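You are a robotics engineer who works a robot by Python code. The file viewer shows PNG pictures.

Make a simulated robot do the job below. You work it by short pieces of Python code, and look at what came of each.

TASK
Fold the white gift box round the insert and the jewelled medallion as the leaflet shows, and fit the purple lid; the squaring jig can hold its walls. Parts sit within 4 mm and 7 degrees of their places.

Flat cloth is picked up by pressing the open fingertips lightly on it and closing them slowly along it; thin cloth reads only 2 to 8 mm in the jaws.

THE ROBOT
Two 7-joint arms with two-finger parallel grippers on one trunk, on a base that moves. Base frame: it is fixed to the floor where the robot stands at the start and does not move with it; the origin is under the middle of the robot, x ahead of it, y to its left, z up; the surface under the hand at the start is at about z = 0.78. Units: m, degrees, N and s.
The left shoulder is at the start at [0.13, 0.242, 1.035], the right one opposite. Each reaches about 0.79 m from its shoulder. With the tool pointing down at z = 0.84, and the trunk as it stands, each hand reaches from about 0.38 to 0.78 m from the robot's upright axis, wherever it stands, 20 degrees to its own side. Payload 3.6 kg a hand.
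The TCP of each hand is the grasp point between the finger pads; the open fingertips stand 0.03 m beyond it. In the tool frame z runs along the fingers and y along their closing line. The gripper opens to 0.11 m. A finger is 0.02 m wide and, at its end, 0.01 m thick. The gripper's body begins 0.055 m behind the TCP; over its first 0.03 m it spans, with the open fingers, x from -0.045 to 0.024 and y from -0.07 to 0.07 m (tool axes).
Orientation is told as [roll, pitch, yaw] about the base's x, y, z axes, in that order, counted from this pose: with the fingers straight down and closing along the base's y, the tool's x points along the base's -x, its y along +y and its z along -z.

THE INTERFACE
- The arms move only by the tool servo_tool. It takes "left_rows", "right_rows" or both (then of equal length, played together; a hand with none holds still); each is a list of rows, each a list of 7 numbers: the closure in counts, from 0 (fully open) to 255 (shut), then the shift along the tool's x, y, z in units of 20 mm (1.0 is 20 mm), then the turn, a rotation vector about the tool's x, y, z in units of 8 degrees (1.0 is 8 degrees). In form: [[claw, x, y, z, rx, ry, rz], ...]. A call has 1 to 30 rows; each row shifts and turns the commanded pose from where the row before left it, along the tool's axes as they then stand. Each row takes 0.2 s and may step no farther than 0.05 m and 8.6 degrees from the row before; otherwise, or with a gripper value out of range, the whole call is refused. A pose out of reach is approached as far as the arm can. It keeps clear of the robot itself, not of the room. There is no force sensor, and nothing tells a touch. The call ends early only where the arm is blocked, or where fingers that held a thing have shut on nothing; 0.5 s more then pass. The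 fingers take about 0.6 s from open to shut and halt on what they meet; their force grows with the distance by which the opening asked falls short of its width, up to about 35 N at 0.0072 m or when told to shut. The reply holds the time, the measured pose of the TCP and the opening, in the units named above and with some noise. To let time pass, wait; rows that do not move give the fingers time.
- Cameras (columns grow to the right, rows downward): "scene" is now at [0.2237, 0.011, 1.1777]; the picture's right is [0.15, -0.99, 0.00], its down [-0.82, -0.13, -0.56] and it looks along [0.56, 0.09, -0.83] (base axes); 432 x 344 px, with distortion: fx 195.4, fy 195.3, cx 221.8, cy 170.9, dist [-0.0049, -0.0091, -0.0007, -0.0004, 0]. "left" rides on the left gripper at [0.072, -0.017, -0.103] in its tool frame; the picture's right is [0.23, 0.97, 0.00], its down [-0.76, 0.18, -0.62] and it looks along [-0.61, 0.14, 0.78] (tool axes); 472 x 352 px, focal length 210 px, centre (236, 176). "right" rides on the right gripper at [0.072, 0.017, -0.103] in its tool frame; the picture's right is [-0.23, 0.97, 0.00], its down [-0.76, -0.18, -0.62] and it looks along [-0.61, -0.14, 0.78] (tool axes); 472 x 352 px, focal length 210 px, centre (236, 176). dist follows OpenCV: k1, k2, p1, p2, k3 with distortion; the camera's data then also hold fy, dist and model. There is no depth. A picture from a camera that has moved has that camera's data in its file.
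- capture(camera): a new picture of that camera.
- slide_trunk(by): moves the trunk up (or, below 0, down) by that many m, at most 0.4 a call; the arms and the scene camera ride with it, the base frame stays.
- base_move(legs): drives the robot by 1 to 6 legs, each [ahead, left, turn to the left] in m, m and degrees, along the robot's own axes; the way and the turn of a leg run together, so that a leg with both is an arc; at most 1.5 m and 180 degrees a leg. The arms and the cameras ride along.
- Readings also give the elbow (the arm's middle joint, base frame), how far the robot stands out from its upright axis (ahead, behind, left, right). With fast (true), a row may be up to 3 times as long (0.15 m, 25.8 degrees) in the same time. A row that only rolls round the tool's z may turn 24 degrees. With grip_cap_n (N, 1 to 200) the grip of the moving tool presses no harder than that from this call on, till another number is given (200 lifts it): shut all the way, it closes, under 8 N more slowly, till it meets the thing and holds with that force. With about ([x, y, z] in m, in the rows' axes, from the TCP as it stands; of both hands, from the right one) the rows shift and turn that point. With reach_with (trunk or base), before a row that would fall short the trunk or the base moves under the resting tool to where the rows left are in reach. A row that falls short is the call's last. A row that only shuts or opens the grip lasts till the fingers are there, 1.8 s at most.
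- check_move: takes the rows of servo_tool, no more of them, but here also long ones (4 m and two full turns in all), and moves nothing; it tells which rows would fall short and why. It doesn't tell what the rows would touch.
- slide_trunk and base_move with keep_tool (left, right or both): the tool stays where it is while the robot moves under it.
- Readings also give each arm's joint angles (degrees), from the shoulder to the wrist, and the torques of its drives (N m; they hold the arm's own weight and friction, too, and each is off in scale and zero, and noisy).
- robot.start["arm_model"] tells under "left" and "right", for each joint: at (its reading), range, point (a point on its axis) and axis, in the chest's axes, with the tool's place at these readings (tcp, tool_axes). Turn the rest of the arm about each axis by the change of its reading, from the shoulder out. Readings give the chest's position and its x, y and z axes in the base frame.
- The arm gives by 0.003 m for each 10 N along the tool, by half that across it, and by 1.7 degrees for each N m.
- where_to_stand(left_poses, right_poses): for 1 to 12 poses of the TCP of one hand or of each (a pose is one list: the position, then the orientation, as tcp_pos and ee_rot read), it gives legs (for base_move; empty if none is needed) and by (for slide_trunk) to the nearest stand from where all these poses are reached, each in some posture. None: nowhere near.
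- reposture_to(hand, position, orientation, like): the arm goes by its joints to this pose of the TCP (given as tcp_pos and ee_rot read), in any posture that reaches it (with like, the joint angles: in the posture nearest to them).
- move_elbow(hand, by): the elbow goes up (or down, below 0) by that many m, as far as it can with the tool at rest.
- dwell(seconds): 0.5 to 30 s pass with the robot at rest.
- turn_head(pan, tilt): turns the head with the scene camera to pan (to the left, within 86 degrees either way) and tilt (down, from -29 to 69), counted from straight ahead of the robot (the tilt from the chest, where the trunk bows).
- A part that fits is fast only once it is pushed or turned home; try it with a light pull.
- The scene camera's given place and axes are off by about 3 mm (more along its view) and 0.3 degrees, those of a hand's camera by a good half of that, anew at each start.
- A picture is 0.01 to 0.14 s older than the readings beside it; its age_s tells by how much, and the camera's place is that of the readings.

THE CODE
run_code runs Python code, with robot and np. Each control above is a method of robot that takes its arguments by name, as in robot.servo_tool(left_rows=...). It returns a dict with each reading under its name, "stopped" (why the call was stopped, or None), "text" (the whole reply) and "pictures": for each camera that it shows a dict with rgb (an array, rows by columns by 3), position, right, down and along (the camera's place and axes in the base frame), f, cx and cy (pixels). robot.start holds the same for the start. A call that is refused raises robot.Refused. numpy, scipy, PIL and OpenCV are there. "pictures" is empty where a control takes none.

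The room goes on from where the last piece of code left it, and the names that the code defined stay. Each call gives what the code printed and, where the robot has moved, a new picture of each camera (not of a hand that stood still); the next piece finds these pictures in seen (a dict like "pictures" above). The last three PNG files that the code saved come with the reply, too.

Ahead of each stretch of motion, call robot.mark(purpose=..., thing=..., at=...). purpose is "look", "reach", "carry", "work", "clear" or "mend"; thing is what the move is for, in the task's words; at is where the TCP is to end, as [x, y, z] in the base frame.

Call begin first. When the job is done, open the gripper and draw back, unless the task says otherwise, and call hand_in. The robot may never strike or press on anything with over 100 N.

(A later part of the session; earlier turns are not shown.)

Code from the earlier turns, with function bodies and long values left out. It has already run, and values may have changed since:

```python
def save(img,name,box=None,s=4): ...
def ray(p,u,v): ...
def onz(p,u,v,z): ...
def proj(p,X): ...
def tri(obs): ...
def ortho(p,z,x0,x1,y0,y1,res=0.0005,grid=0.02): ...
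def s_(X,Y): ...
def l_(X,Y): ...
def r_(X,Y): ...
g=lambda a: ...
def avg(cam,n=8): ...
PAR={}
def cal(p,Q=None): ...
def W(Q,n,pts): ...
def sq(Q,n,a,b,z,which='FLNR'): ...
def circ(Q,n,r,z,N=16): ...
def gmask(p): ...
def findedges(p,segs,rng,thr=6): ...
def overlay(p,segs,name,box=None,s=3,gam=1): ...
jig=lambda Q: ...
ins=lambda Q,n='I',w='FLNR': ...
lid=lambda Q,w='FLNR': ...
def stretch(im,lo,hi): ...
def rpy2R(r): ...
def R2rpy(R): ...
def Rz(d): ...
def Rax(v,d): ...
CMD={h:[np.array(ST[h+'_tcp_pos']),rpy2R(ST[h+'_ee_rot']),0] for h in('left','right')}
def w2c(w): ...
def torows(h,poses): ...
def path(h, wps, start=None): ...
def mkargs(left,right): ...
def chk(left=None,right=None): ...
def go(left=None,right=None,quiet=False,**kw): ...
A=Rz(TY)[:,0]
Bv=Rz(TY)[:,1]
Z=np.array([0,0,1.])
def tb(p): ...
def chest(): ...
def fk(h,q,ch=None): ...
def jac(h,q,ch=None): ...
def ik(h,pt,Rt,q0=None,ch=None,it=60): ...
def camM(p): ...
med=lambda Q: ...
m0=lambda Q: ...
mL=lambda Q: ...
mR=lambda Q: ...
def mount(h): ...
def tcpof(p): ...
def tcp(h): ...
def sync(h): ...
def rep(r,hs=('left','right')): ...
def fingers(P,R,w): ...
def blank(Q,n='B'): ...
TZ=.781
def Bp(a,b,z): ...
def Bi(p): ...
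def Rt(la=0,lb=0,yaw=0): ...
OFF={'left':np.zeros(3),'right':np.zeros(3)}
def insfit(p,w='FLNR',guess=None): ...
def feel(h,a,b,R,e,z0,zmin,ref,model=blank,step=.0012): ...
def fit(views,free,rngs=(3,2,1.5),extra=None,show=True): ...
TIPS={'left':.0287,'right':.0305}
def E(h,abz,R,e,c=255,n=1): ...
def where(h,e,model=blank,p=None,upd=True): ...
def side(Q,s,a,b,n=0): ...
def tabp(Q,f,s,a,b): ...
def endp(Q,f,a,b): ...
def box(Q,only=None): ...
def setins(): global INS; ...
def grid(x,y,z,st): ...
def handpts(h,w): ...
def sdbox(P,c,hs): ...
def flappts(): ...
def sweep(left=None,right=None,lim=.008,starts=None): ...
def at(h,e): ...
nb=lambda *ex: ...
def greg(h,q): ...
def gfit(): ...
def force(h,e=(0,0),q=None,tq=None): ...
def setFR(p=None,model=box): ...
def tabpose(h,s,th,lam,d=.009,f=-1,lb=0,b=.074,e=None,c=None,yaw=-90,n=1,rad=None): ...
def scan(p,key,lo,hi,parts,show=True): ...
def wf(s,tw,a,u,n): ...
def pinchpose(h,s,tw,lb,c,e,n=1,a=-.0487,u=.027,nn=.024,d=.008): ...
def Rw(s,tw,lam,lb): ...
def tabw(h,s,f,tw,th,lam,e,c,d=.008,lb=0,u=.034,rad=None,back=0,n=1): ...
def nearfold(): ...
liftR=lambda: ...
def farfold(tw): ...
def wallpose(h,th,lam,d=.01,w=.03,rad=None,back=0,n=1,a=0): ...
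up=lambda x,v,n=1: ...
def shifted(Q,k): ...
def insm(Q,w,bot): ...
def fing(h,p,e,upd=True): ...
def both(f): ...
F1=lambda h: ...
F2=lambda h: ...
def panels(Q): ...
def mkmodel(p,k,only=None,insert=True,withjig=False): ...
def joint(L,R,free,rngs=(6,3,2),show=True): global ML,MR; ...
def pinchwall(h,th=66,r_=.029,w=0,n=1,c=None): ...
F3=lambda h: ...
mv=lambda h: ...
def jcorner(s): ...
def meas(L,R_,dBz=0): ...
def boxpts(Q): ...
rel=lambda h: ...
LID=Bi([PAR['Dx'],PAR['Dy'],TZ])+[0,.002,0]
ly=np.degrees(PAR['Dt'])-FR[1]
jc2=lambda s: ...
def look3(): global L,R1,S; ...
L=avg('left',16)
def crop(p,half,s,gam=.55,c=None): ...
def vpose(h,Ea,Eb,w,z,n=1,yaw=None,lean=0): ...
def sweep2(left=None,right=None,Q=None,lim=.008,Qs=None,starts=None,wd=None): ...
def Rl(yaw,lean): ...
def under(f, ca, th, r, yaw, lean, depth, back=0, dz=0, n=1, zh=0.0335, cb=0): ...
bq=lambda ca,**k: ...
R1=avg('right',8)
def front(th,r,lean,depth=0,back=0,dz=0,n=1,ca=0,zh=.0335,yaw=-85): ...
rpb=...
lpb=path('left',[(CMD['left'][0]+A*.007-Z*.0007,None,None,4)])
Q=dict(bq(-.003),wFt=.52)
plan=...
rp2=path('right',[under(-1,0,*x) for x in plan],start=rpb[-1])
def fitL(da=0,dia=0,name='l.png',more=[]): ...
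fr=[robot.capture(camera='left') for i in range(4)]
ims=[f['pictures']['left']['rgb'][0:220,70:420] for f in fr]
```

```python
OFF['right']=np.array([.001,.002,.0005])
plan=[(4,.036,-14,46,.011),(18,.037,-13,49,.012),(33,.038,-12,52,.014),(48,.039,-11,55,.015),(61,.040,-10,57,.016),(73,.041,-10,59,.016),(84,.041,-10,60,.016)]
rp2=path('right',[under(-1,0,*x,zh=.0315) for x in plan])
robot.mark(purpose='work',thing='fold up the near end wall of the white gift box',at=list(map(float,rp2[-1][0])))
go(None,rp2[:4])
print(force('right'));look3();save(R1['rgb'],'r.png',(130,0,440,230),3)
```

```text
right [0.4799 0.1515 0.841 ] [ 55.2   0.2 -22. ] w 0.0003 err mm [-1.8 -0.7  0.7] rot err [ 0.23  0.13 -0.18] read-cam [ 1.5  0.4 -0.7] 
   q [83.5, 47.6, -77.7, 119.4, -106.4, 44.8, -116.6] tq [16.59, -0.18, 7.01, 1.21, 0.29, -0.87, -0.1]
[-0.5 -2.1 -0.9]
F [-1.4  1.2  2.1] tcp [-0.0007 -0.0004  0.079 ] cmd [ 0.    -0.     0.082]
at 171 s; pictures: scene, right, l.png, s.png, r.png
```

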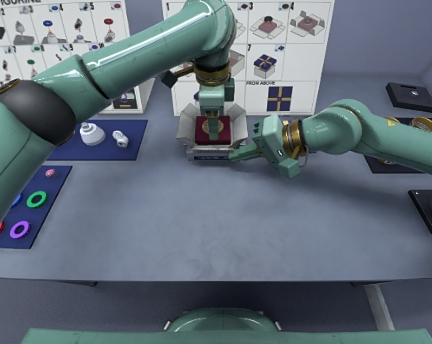

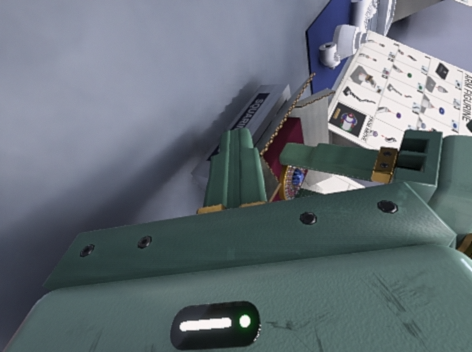

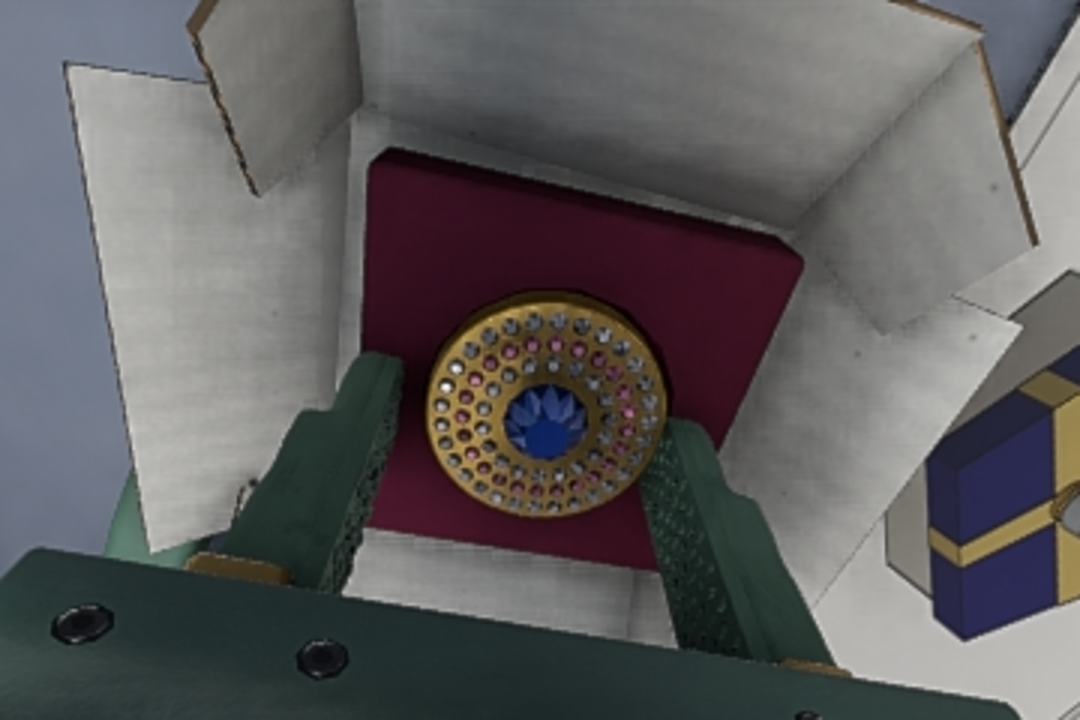

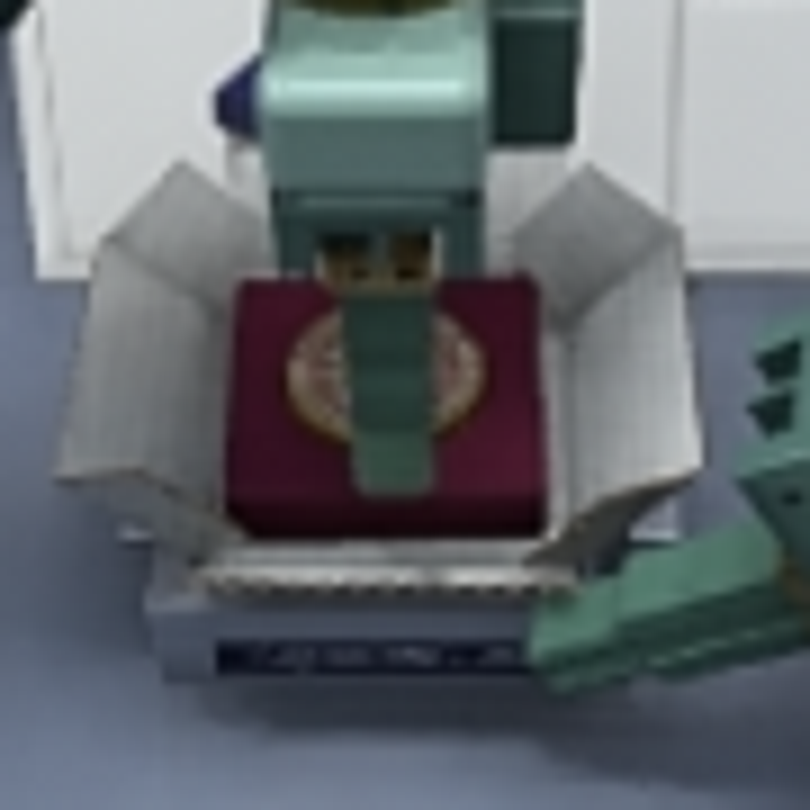

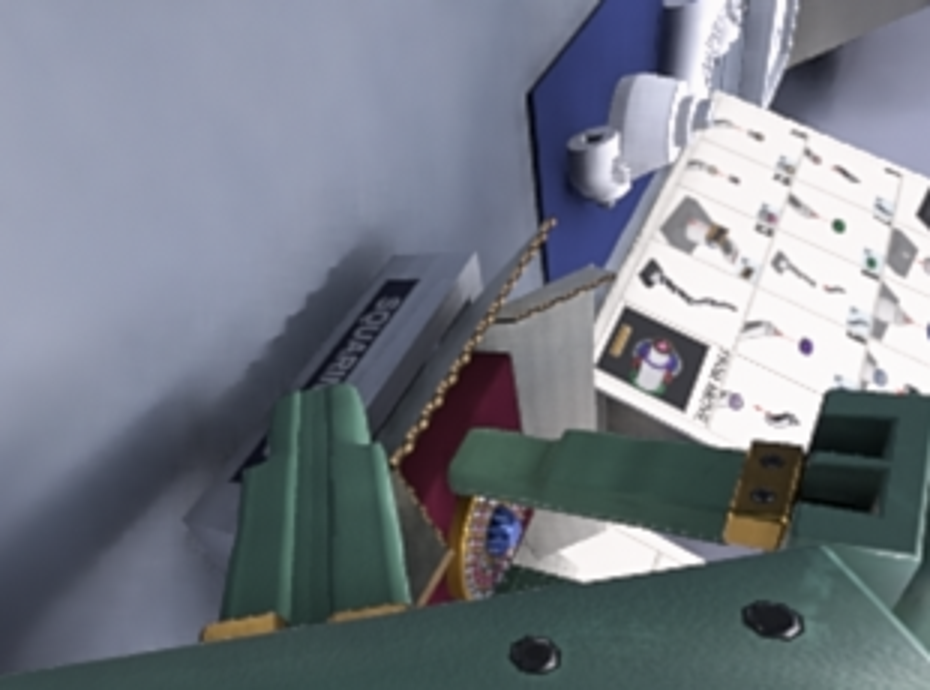

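```python
PAR.update(wNt=.7,wFt=.6,FLt=.87,ib=.004,wLt=.8);fitL(0,name='a.png',more=['pit','rot'])
lp=path('left',[(CMD['left'][0]-Z*.0025,None,None,1),(CMD['left'][0]-Z*.003-A*.0035-Bv*.0045,None,None,2)])
go(lp,path('right',[under(-1,0,*x,zh=.030) for x in plan[4:]]))
print(force('right'));look3();save(R1['rgb'],'r.png',(130,0,440,230),3)
```

```text
[274] rms 0.66 Bx 0.5795(0.1); By 0.1979(0.1); Bz 0.8110(0.1); Bt -0.2004(0.9); ia 0.0038(0.2); ib 0.0027(0.1); it 0.0404(1.6); wLt 0.7614(2.9); FLt 0.8150(6.1); NLt 1.2086(7.2); wNt 0.8204(11.3); wFt 0.5243(16.8); pit -0.0060(3.6); rot -0.0061(1.6)
box [-0.0016 -0.001   0.03  ]
left [0.5783 0.1957 0.8583] [  -0.     0.1 -100.7] w 0.0601 err mm [ 1.4  0.8 -1.7] rot err [-0.02 -0.39 -0.06] read-cam [ 0.4  0.7 -0.5] 
   q [99.6, 9.5, -74.6, 76.7, 123.6, -127.0, 20.3] tq [15.49, -1.38, 6.16, 1.34, 0.13, 0.23, 0.0]
right [0.5046 0.1487 0.8503] [ 60.1   0.2 -20.9] w 0.0003 err mm [ 1.  -0.2  1.3] rot err [ 0.11  0.14 -0.12] read-cam [ 0.4 -0.3 -1.2] 
   q [81.4, 46.5, -74.6, 113.9, -96.2, 42.4, -127.5] tq [18.46, 0.73, 7.07, 0.79, -0.03, -0.74, -0.03]
[-2.  -0.4 -0.2]
F [0.6 1.5 3.3] tcp [-0.0023 -0.0034  0.0773] cmd [-0.0035 -0.0045  0.079 ]
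at 172 s; pictures: scene, right, left, l.png, s.png, r.png
```

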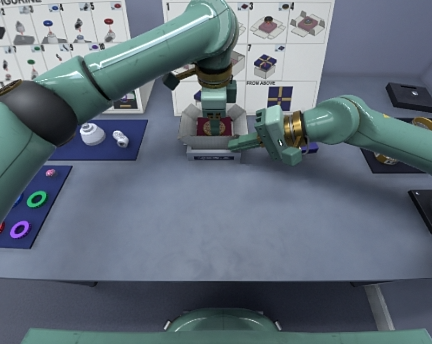

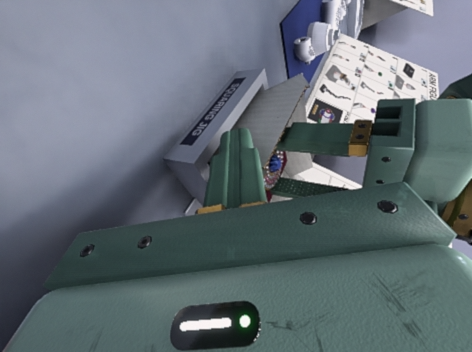

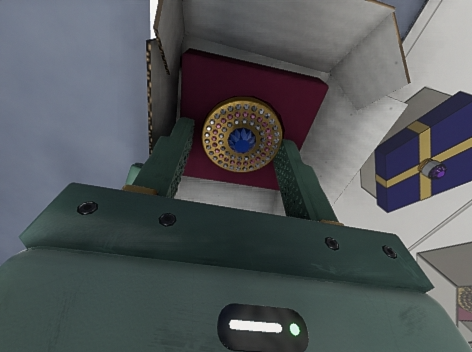

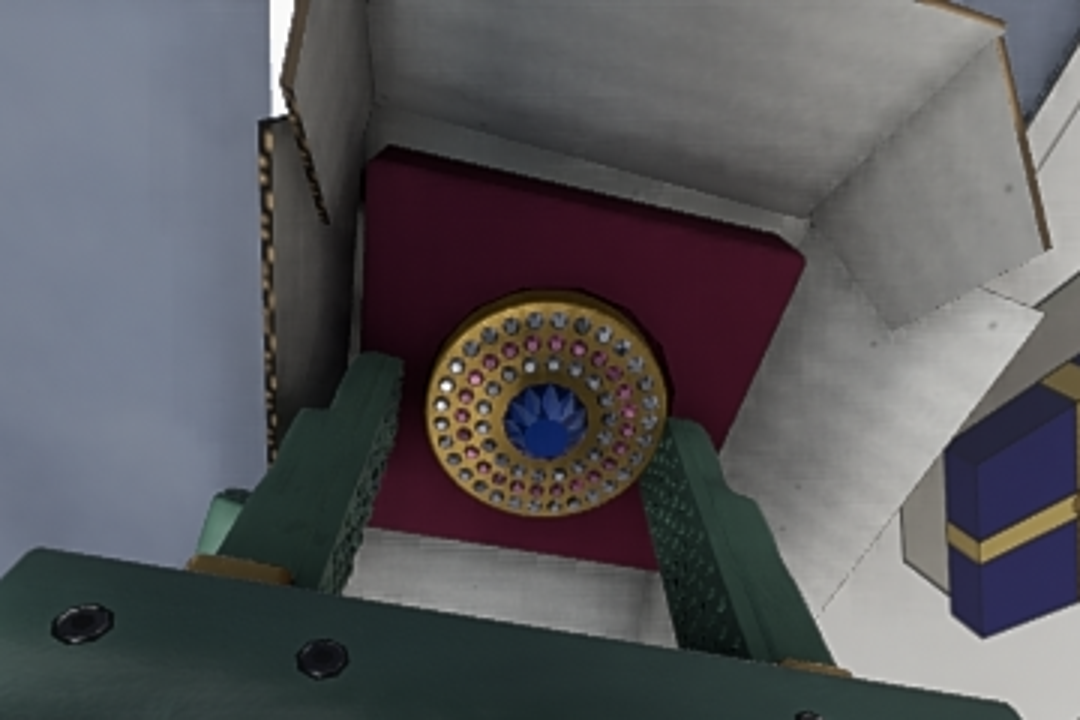

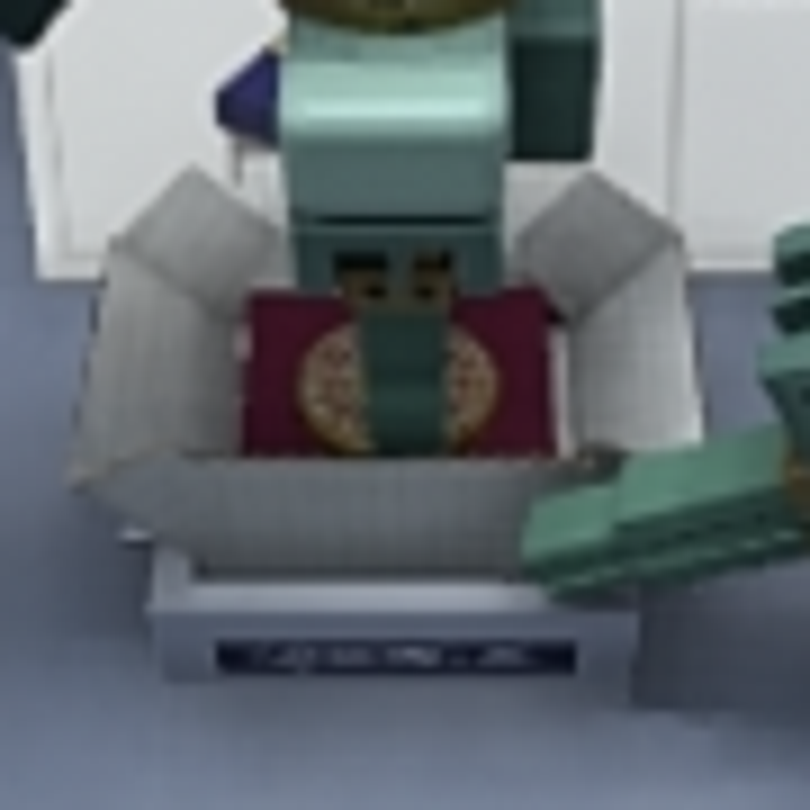

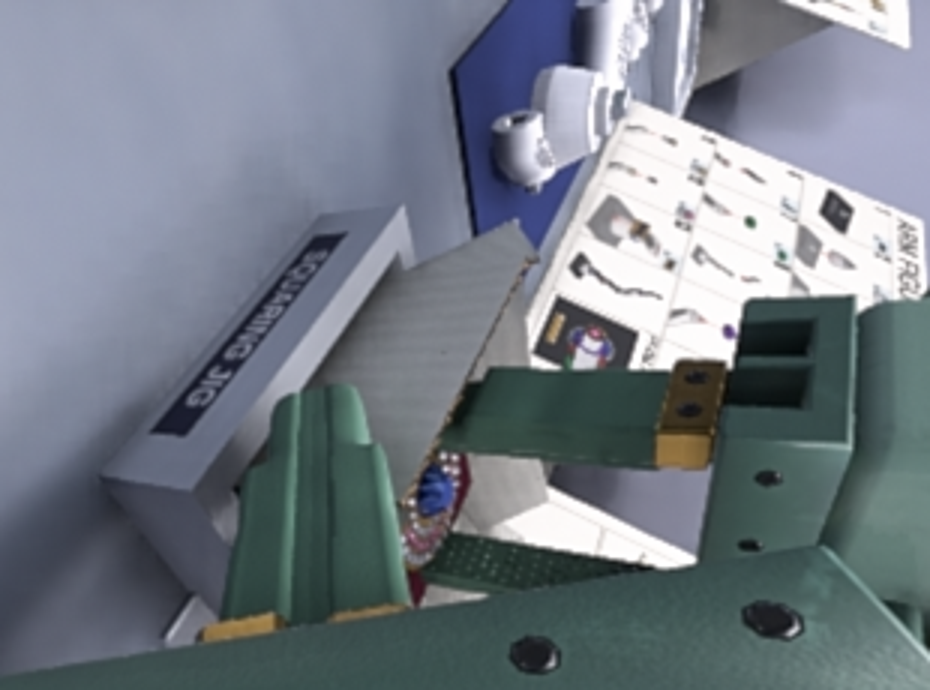

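```python
PAR.update(wNt=1.5,NLt=1.5,ia=.001,ib=0,Bz=PAR['Bz']-.002);fitL(0,name='a.png',more=['pit','rot'])
lp=path('left',[(CMD['left'][0]-Z*.006,None,None,3)])
robot.mark(purpose='work',thing='press the white gift box into the squaring jig',at=list(map(float,CMD['left'][0]-Z*.027)))
go(lp,path('right',[under(-1,0,74,.041,-10,59,.015,zh=.028,n=3)]))
print(force('right'));look3();save(R1['rgb'],'r.png',(130,0,440,230),3)
```

```text
[257] rms 0.76 Bx 0.5814(0.1); By 0.1950(0.2); Bz 0.8098(0.1); Bt -0.1872(1.4); ia 0.0001(0.1); ib 0.0025(0.2); it 0.0290(2.0); wLt 0.7471(5.3); FLt 0.9219(6.9); NLt 1.4747(6.8); wNt 1.4825(4.0); wFt 0.4519(12.3); pit -0.0048(3.7); rot 0.0026(1.9)
box [ 0.0008 -0.0035  0.0288]
left [0.5771 0.1954 0.8556] [   0.     0.1 -100.7] w 0.0601 err mm [0.1 0.6 1.6] rot err [-0.1  -0.43 -0.07] read-cam [ 0.9 -0.3  2. ] 
   q [99.2, 9.5, -74.6, 76.7, 123.1, -126.7, 20.0] tq [12.9, -0.33, 3.98, 0.26, -0.23, 0.06, 0.1]
right [0.4946 0.1489 0.8467] [ 59.6  -0.  -20.8] w 0.0003 err mm [-1.7 -0.4  0.4] rot err [ 0.52 -0.25 -0.03] read-cam [ 0.8  0.7 -2. ] 
   q [81.1, 47.2, -75.2, 115.6, -98.1, 41.9, -125.6] tq [16.62, 1.33, 6.62, 0.81, 0.22, -0.47, -0.08]
[-0.2  1.1 -0. ]
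F [-1.2  1.  10.6] tcp [-0.0034 -0.0039  0.0746] cmd [-0.0035 -0.0045  0.073 ]
at 173 s; pictures: scene, right, l.png, s.png, r.png
```

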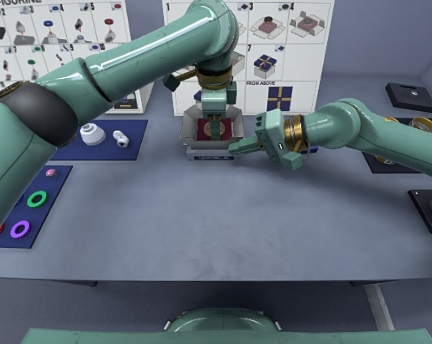

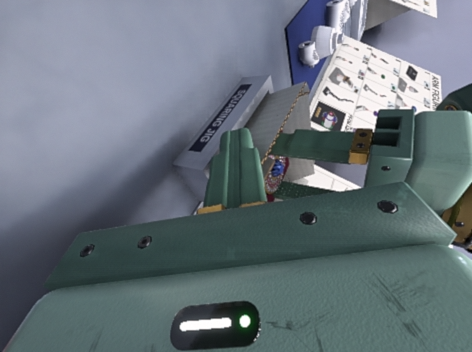

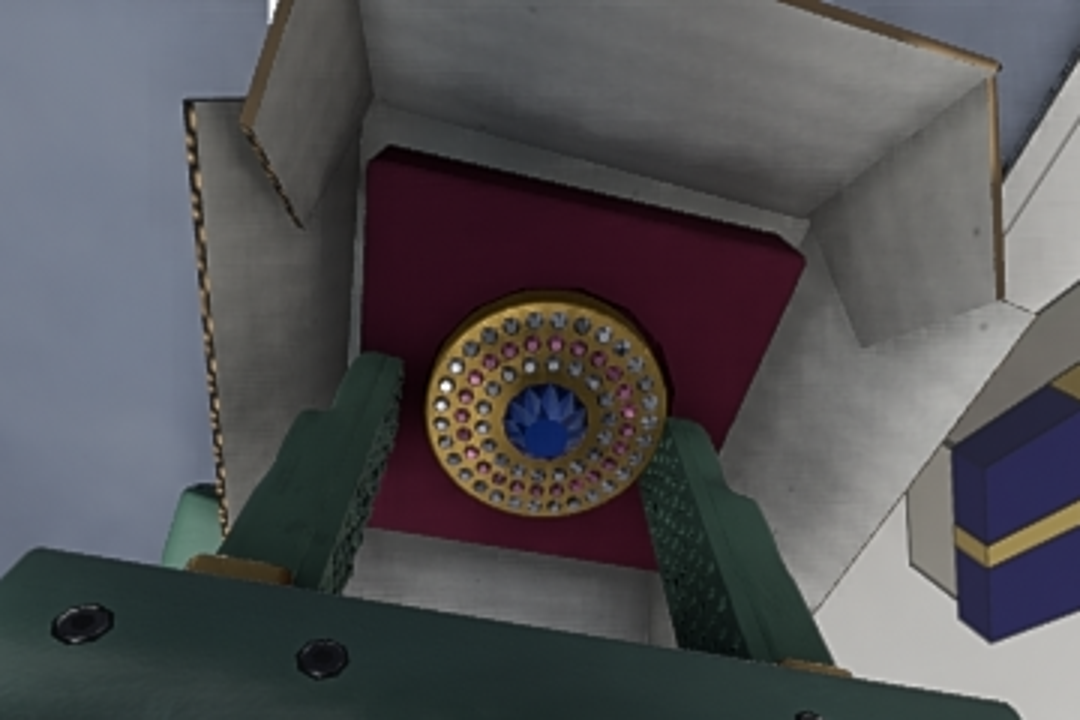

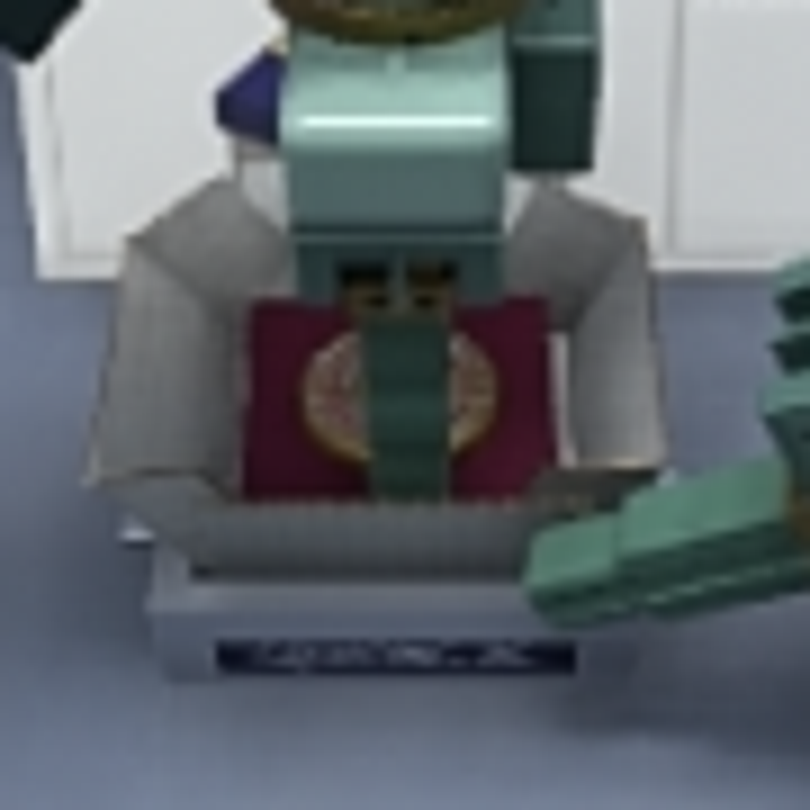

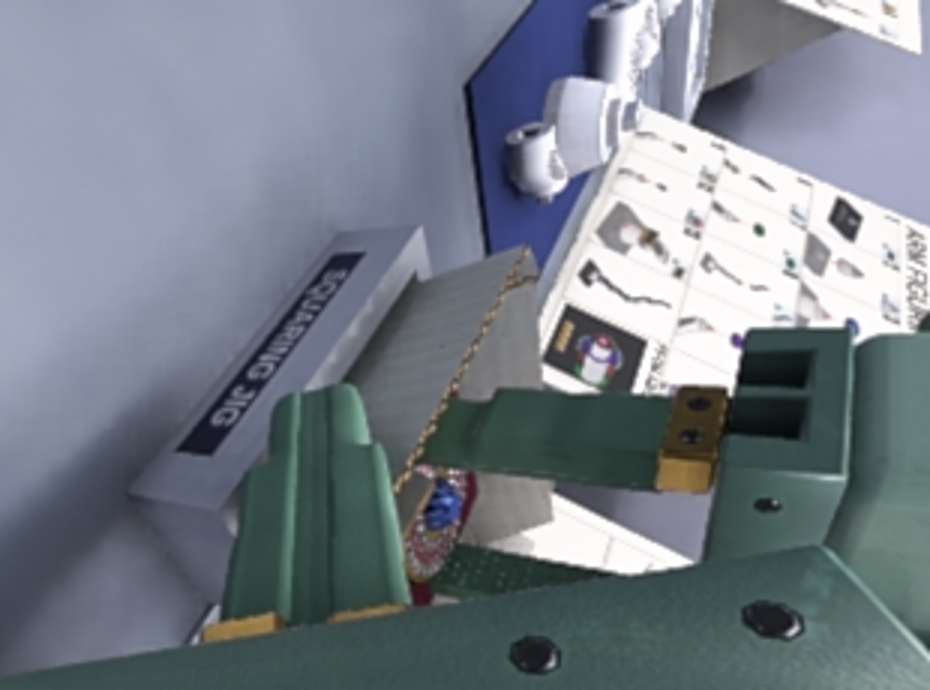

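```python
go(path('left',[(CMD['left'][0]-Z*.004+Bv*.001+A*.0005,None,None,2)]))
print(force('right'));look3();save(R1['rgb'],'r.png',(130,0,440,230),3)
```

```text
left [0.5778 0.1966 0.8504] [  -0.1    0.  -100.8] w 0.0601 err mm [0.1 0.9 0.4] rot err [-0.1  -0.34 -0.19] read-cam [ 0.4 -0.8  1.4] 
   q [98.6, 9.6, -74.5, 76.8, 122.4, -126.3, 19.6] tq [12.07, 0.49, 3.73, 0.84, 0.05, 0.01, 0.11]
[ 0.1  0.4 -0.1]
F [ 0.9 -0.1 10.6] tcp [-0.003  -0.0026  0.0694] cmd [-0.003  -0.0035  0.069 ]
at 174 s; pictures: scene, left, l.png, s.png, r.png
```

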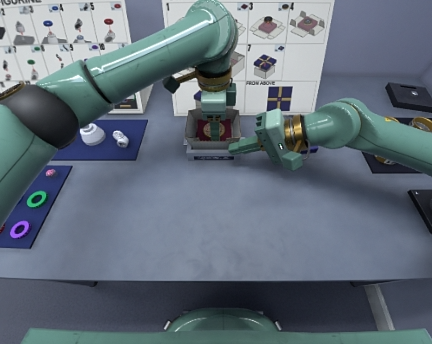

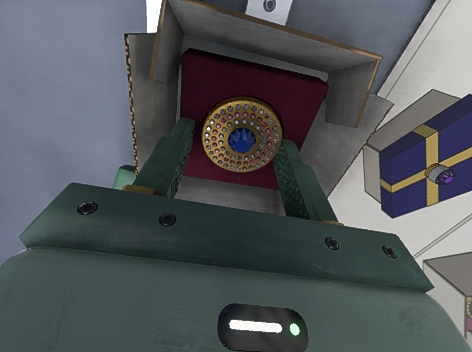

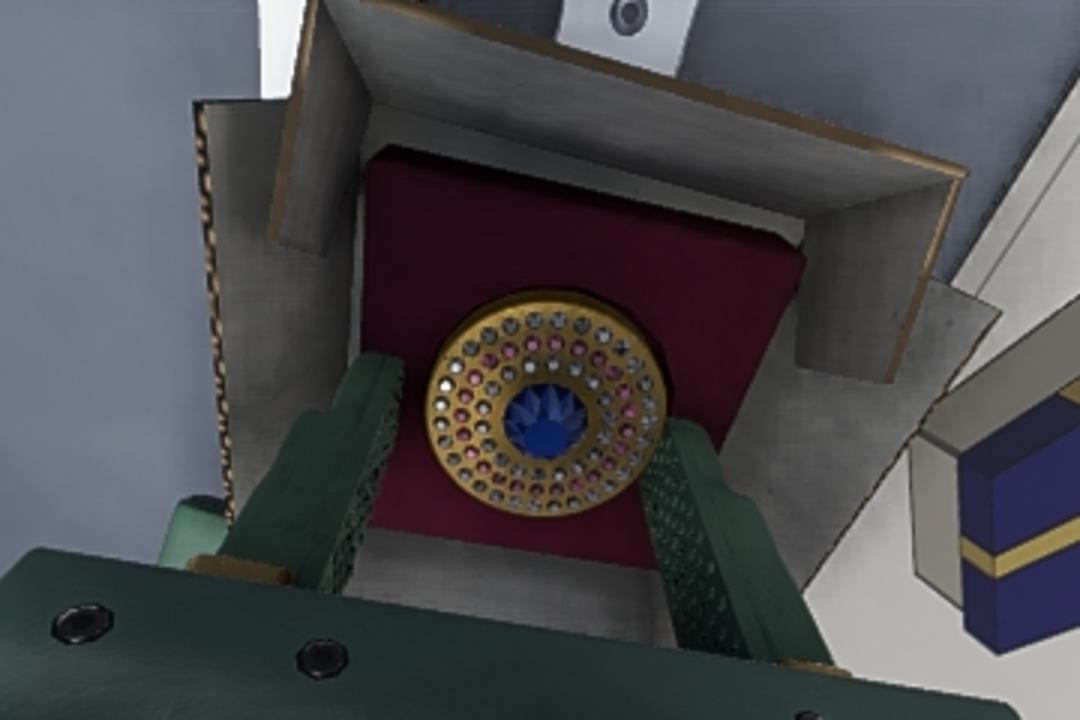

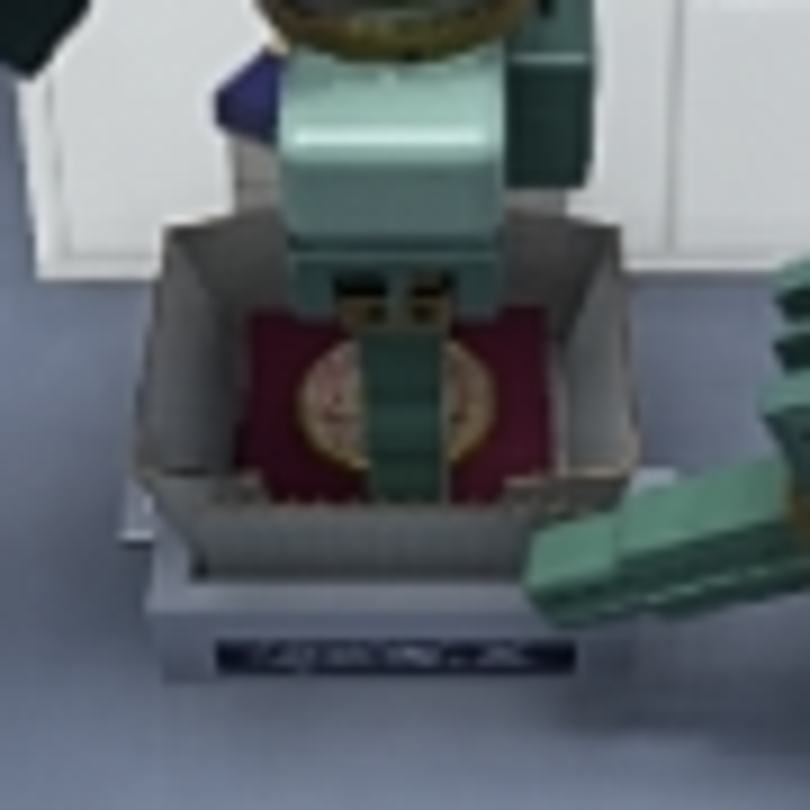

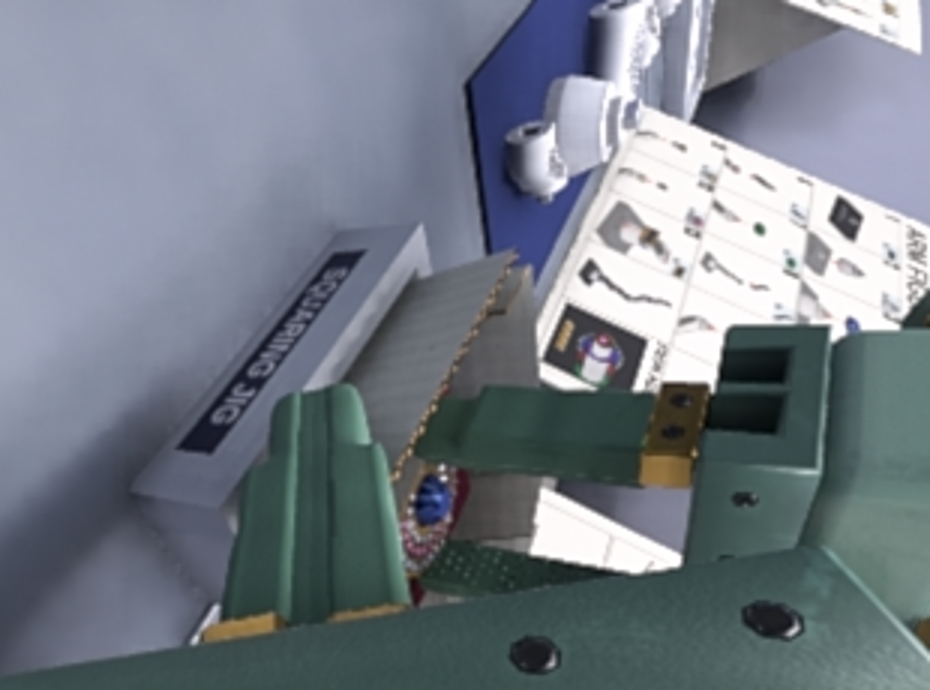

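```python
OFF['right']=np.array([.002,.002,0.])
lp=path('left',[(CMD['left'][0]-Z*.019+A*.0005,None,None,6)])
rp=path('right',[E('right',(-.088,-.075,.07),Rl(-8,52),(0,0),255,1),E('right',(-.055,-.15,.07),Rl(0,28),(0,0),w2c(.04),4),E('right',LID+[0,0,.055],Rt(0,0,ly),(0,0),w2c(.04),4)])
sweep2(None,rp,dict(bq(0),Bz=TZ+.02,wLt=1.3,wRt=1.3,wNt=1.2,wFt=1.2));chk(lp,rp)
robot.mark(purpose='work',thing='press the white gift box home in the squaring jig',at=list(map(float,lp[-1][0])))
go(lp,rp)
look3();save(R1['rgb'],'r.png',(130,0,472,230),3)
```

```text
row 1 {'r-wN': 0.8, 'r-NR': 4.5}
swept 10
every row is in reach
left [0.579  0.1958 0.8315] [  -0.1    0.1 -100.7] w 0.06 err mm [0.9 0.2 0.5] rot err [-0.05 -0.36 -0.13] read-cam [-0.2 -1.5  0.3] 
   q [95.4, 9.3, -73.3, 76.6, 118.8, -126.1, 18.7] tq [12.39, -0.3, 4.45, 0.7, -0.16, 0.23, -0.01]
right [ 0.5518 -0.0022  0.8673] [ 0.1  0.  -2.7] w 0.0399 err mm [-1.9 -0.1  1.8] rot err [ 0.14 -0.   -0.27] read-cam [ 0.5  0.4 -1.9] 
   q [118.5, 33.5, -101.8, 87.9, -112.4, 101.6, -166.6] tq [21.98, -0.53, 5.95, -1.52, -0.1, 0.01, -0.03]
F [-1.3  1.8 10.1] tcp [-0.0016 -0.0032  0.0505] cmd [-0.0025 -0.0035  0.05  ]
at 176 s; pictures: scene, right, left, l.png, s.png, r.png
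```

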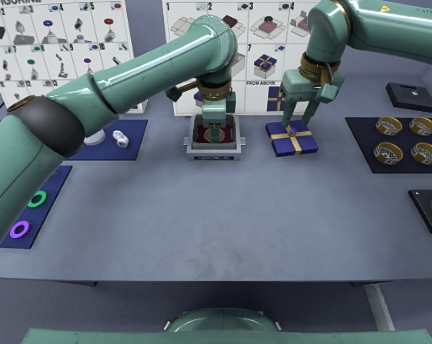

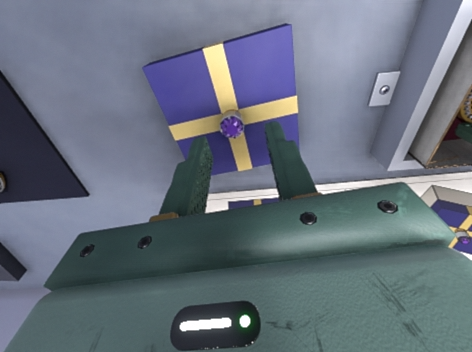

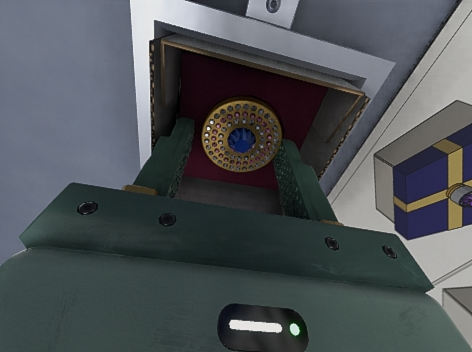

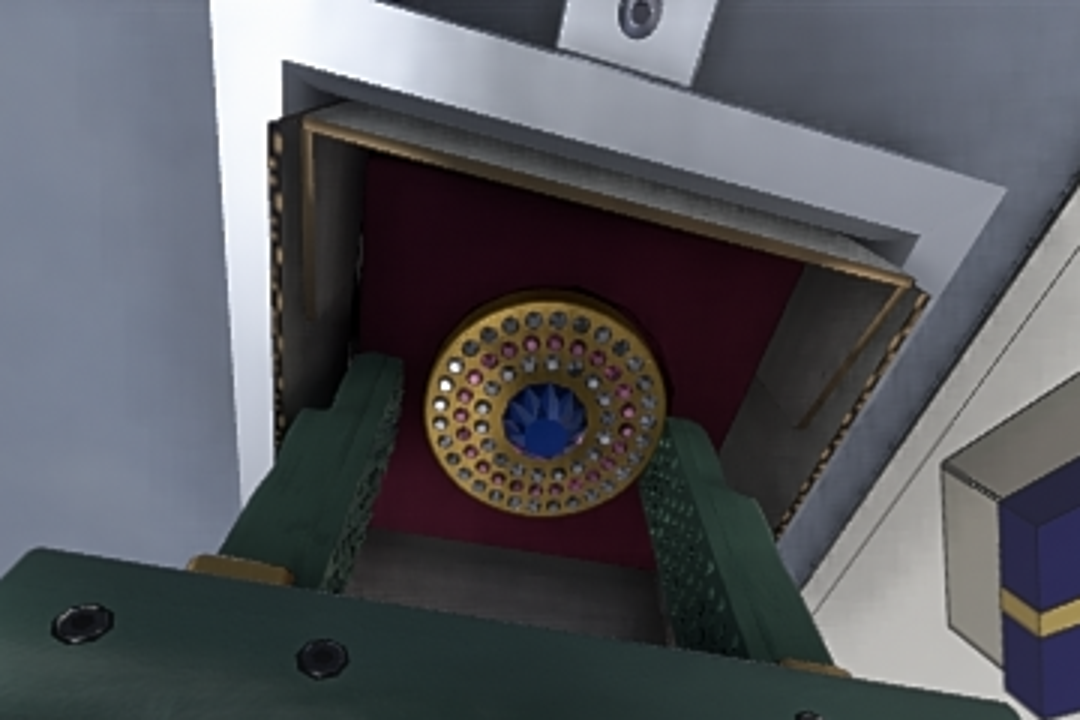

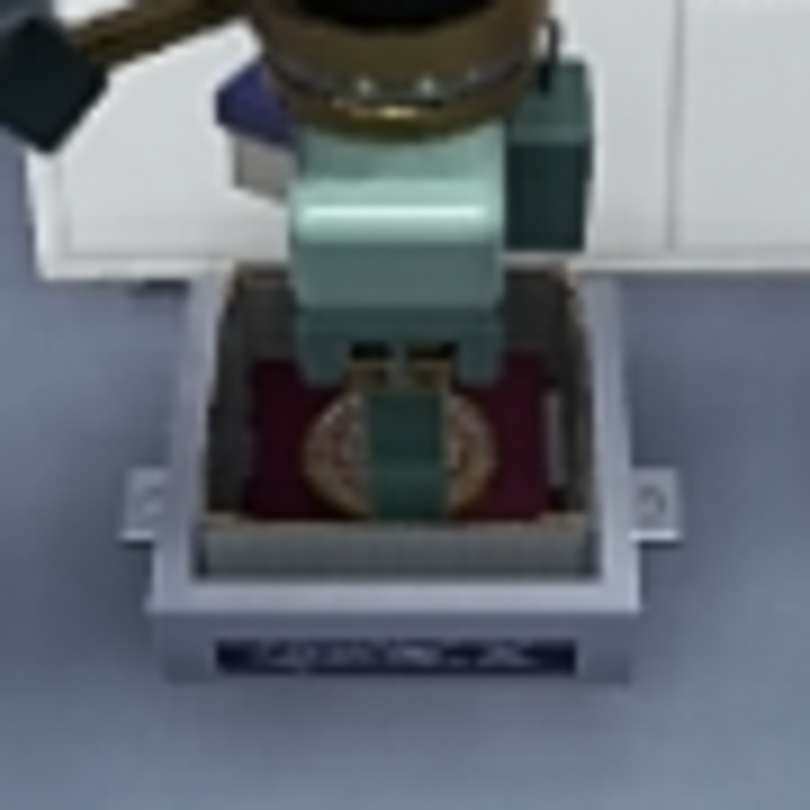

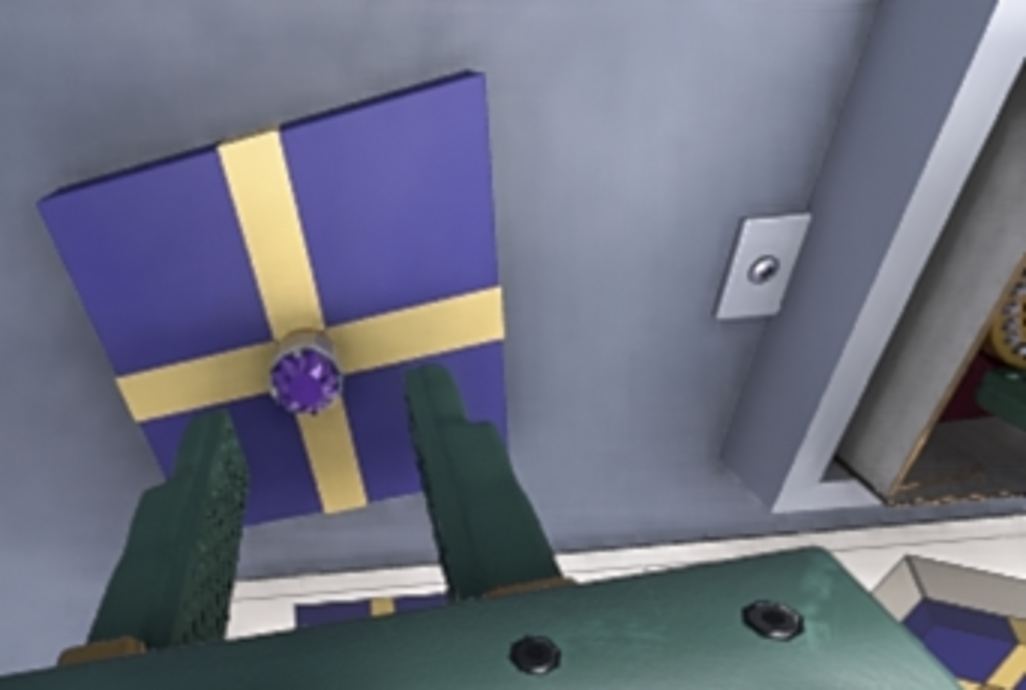

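```python
L=avg('left',10)
J0={k:PAR[k] for k in('Jx','Jy','Jz','Jt','Jo','Ji')}
def jl(Q):
    o,i,z=Q['Jo'],Q['Ji'],Q['Jz']
    return W(Q,'J',[[[-.04,o,z],[o,o,z]],[[o,o,z],[o,.02,z]],[[-o,.06,z],[-o,-.03,z]],[[-i,i,z],[i,i,z]],[[-i,i,z],[-i,.048,z]],[[i,i,z],[i,.048,z]]])
PAR['Jx']-=.002;PAR['Jy']-=.002
fit([(L,jl)],['Jx','Jy','Jz','Jt'],(8,5,3,2));fit([(L,jl)],['Jx','Jy','Jz','Jt','Ji'],(3,2,1.5))
print(Bi([PAR['Jx'],PAR['Jy'],PAR['Jz']]));JLq=dict(PAR)
P_,Rr=tcpof(L);print('tip below rim',PAR['Jz']-(P_[2]-TIPS['left']))
tj=lambda X:(Rz(np.degrees(PAR['Jt'])).T@(np.array(X)-[PAR['Jx'],PAR['Jy'],PAR['Jz']-.0327])).round(4)
pk=lambda x,y,z:tj(onz(cal(L),60+x/3-.5,y/3-.5,PAR['Jz']-.0327+z))
for zt in(.049,.0505):
    print(zt,'near outer',pk(268,122,zt),pk(272,440,zt),'near inner',pk(281,122,zt),'left outer',pk(303,120,zt),pk(915,279,zt),'far outer',pk(930,296,zt),pk(780,537,zt))
save(255*(L['rgb']/255)**.6,'l.png',(120,0,400,210),5)
overlay(L,jl(PAR),'a.png',(120,0,400,210),3)
```

```text
[84] rms 0.81 Jx 0.5812(0.1); Jy 0.1979(0.0); Jz 0.8136(0.1); Jt -0.1905(1.0)
[81] rms 0.44 Jx 0.5813(0.0); Jy 0.1977(0.0); Jz 0.8136(0.1); Jt -0.1894(0.9); Ji 0.0556(0.0)
[ 0.0002 -0.0009  0.0326]
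tip below rim 0.010820018563704736
0.049 near outer [-0.0526  0.0495  0.049 ] [-0.0531 -0.0033  0.049 ] near inner [-0.0509  0.0499  0.049 ] left outer [-0.0478  0.0509  0.049 ] [0.0487 0.0513 0.049 ] far outer [0.0527 0.0495 0.049 ] [ 0.0528 -0.0031  0.049 ]
0.0505 near outer [-0.0522  0.0498  0.0505] [-0.0526 -0.0023  0.0505] near inner [-0.0504  0.0502  0.0505] left outer [-0.0474  0.0511  0.0505] [0.0477 0.0516 0.0505] far outer [0.0517 0.0497 0.0505] [ 0.0518 -0.0021  0.0505]
at 176 s; pictures: l.png, a.png
```

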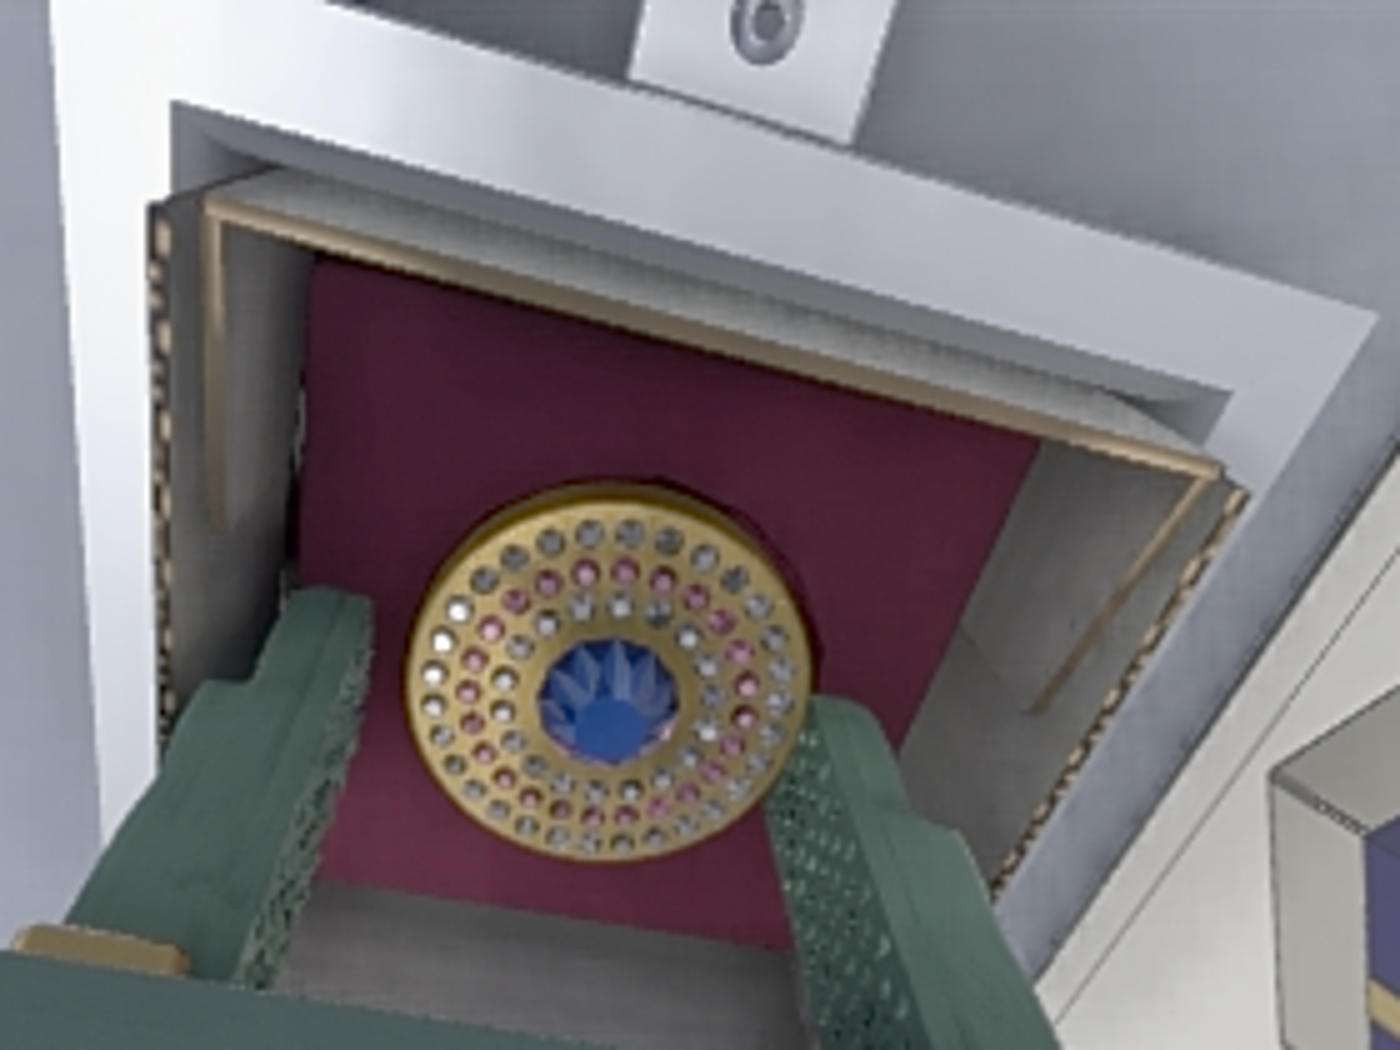

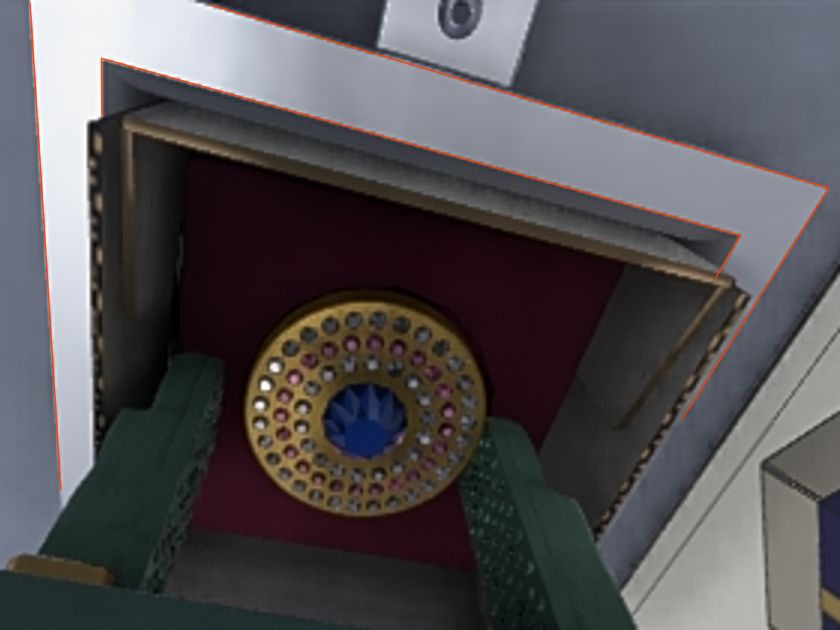

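```python
z0=PAR['Jz']-.0327
PAR.update(Kx=PAR['Jx']+.0015,Ky=PAR['Jy']+.0005,Kt=PAR['Jt']+.025,Kz=z0+.0194)
kin=lambda Q:W(Q,'K',[[[.0442,.036,Q['Kz']],[.0442,-.004,Q['Kz']]],[[-.036,-.0442,Q['Kz']],[.04,-.0442,Q['Kz']]],[[-.0442,.022,Q['Kz']],[-.0442,0,Q['Kz']]]])
Lg=dict(L,rgb=255*(L['rgb']/255)**.6)
fit([(Lg,kin)],['Kx','Ky','Kt'],(5,3,2));print('insert',tj([PAR['Kx'],PAR['Ky'],PAR['Kz']]),np.degrees(PAR['Kt']-PAR['Jt']))
PAR.update(Mx=PAR['Kx'],My=PAR['Ky'],Mz=z0+.0232,Mr=.027)
t_=np.radians(np.arange(0,361,15));mc=lambda Q:(lambda P:np.stack([P[:-1],P[1:]],1))(np.c_[Q['Mx']+Q['Mr']*np.cos(t_),Q['My']+Q['Mr']*np.sin(t_),np.full(len(t_),Q['Mz'])])
fit([(Lg,mc)],['Mx','My','Mr'],(5,3,2));print('medallion',tj([PAR['Mx'],PAR['My'],PAR['Mz']]))
overlay(Lg,np.concatenate([kin(PAR),mc(PAR)]),'l.png',(140,30,380,210),5)
R1=avg('right',10)
def lid2(Q):
    a,b,z=Q['Da'],Q['Db'],Q['Dz'];zb=z-Q['Dh']
    return W(Q,'D',[[[-a,-b,z],[-.009,-b,z]],[[.009,-b,z],[.03,-b,z]],[[-a,b,z],[-.009,b,z]],[[.009,b,z],[.045,b,z]],[[a,-.03,z],[a,.025,z]],[[-a,-b,zb],[-a,-.009,zb]],[[-a,.009,zb],[-a,b,zb]]])
PAR['Dh']=.018;PAR['Dy']+=.002
fit([(R1,lid2)],['Dx','Dy','Dt','Da','Db'],(6,4,2,1.5))
overlay(R1,lid2(PAR),'r.png',(130,10,320,190),6)
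```

```text
[45] rms 0.55 Kx 0.5825(0.1); Ky 0.1973(0.1); Kt -0.1601(4.5)
insert [ 0.0013 -0.0002  0.0194] 1.6769161225881881
[62] rms 0.46 Mx 0.5818(0.1); My 0.1963(0.1); Mr 0.0280(0.0)
medallion [ 0.0008 -0.0013  0.0232]
[109] rms 0.44 Dx 0.5499(0.1); Dy -0.0048(0.0); Dt -0.0398(0.9); Da 0.0541(0.1); Db 0.0544(0.0)
at 176 s; pictures: l.png, r.png
```

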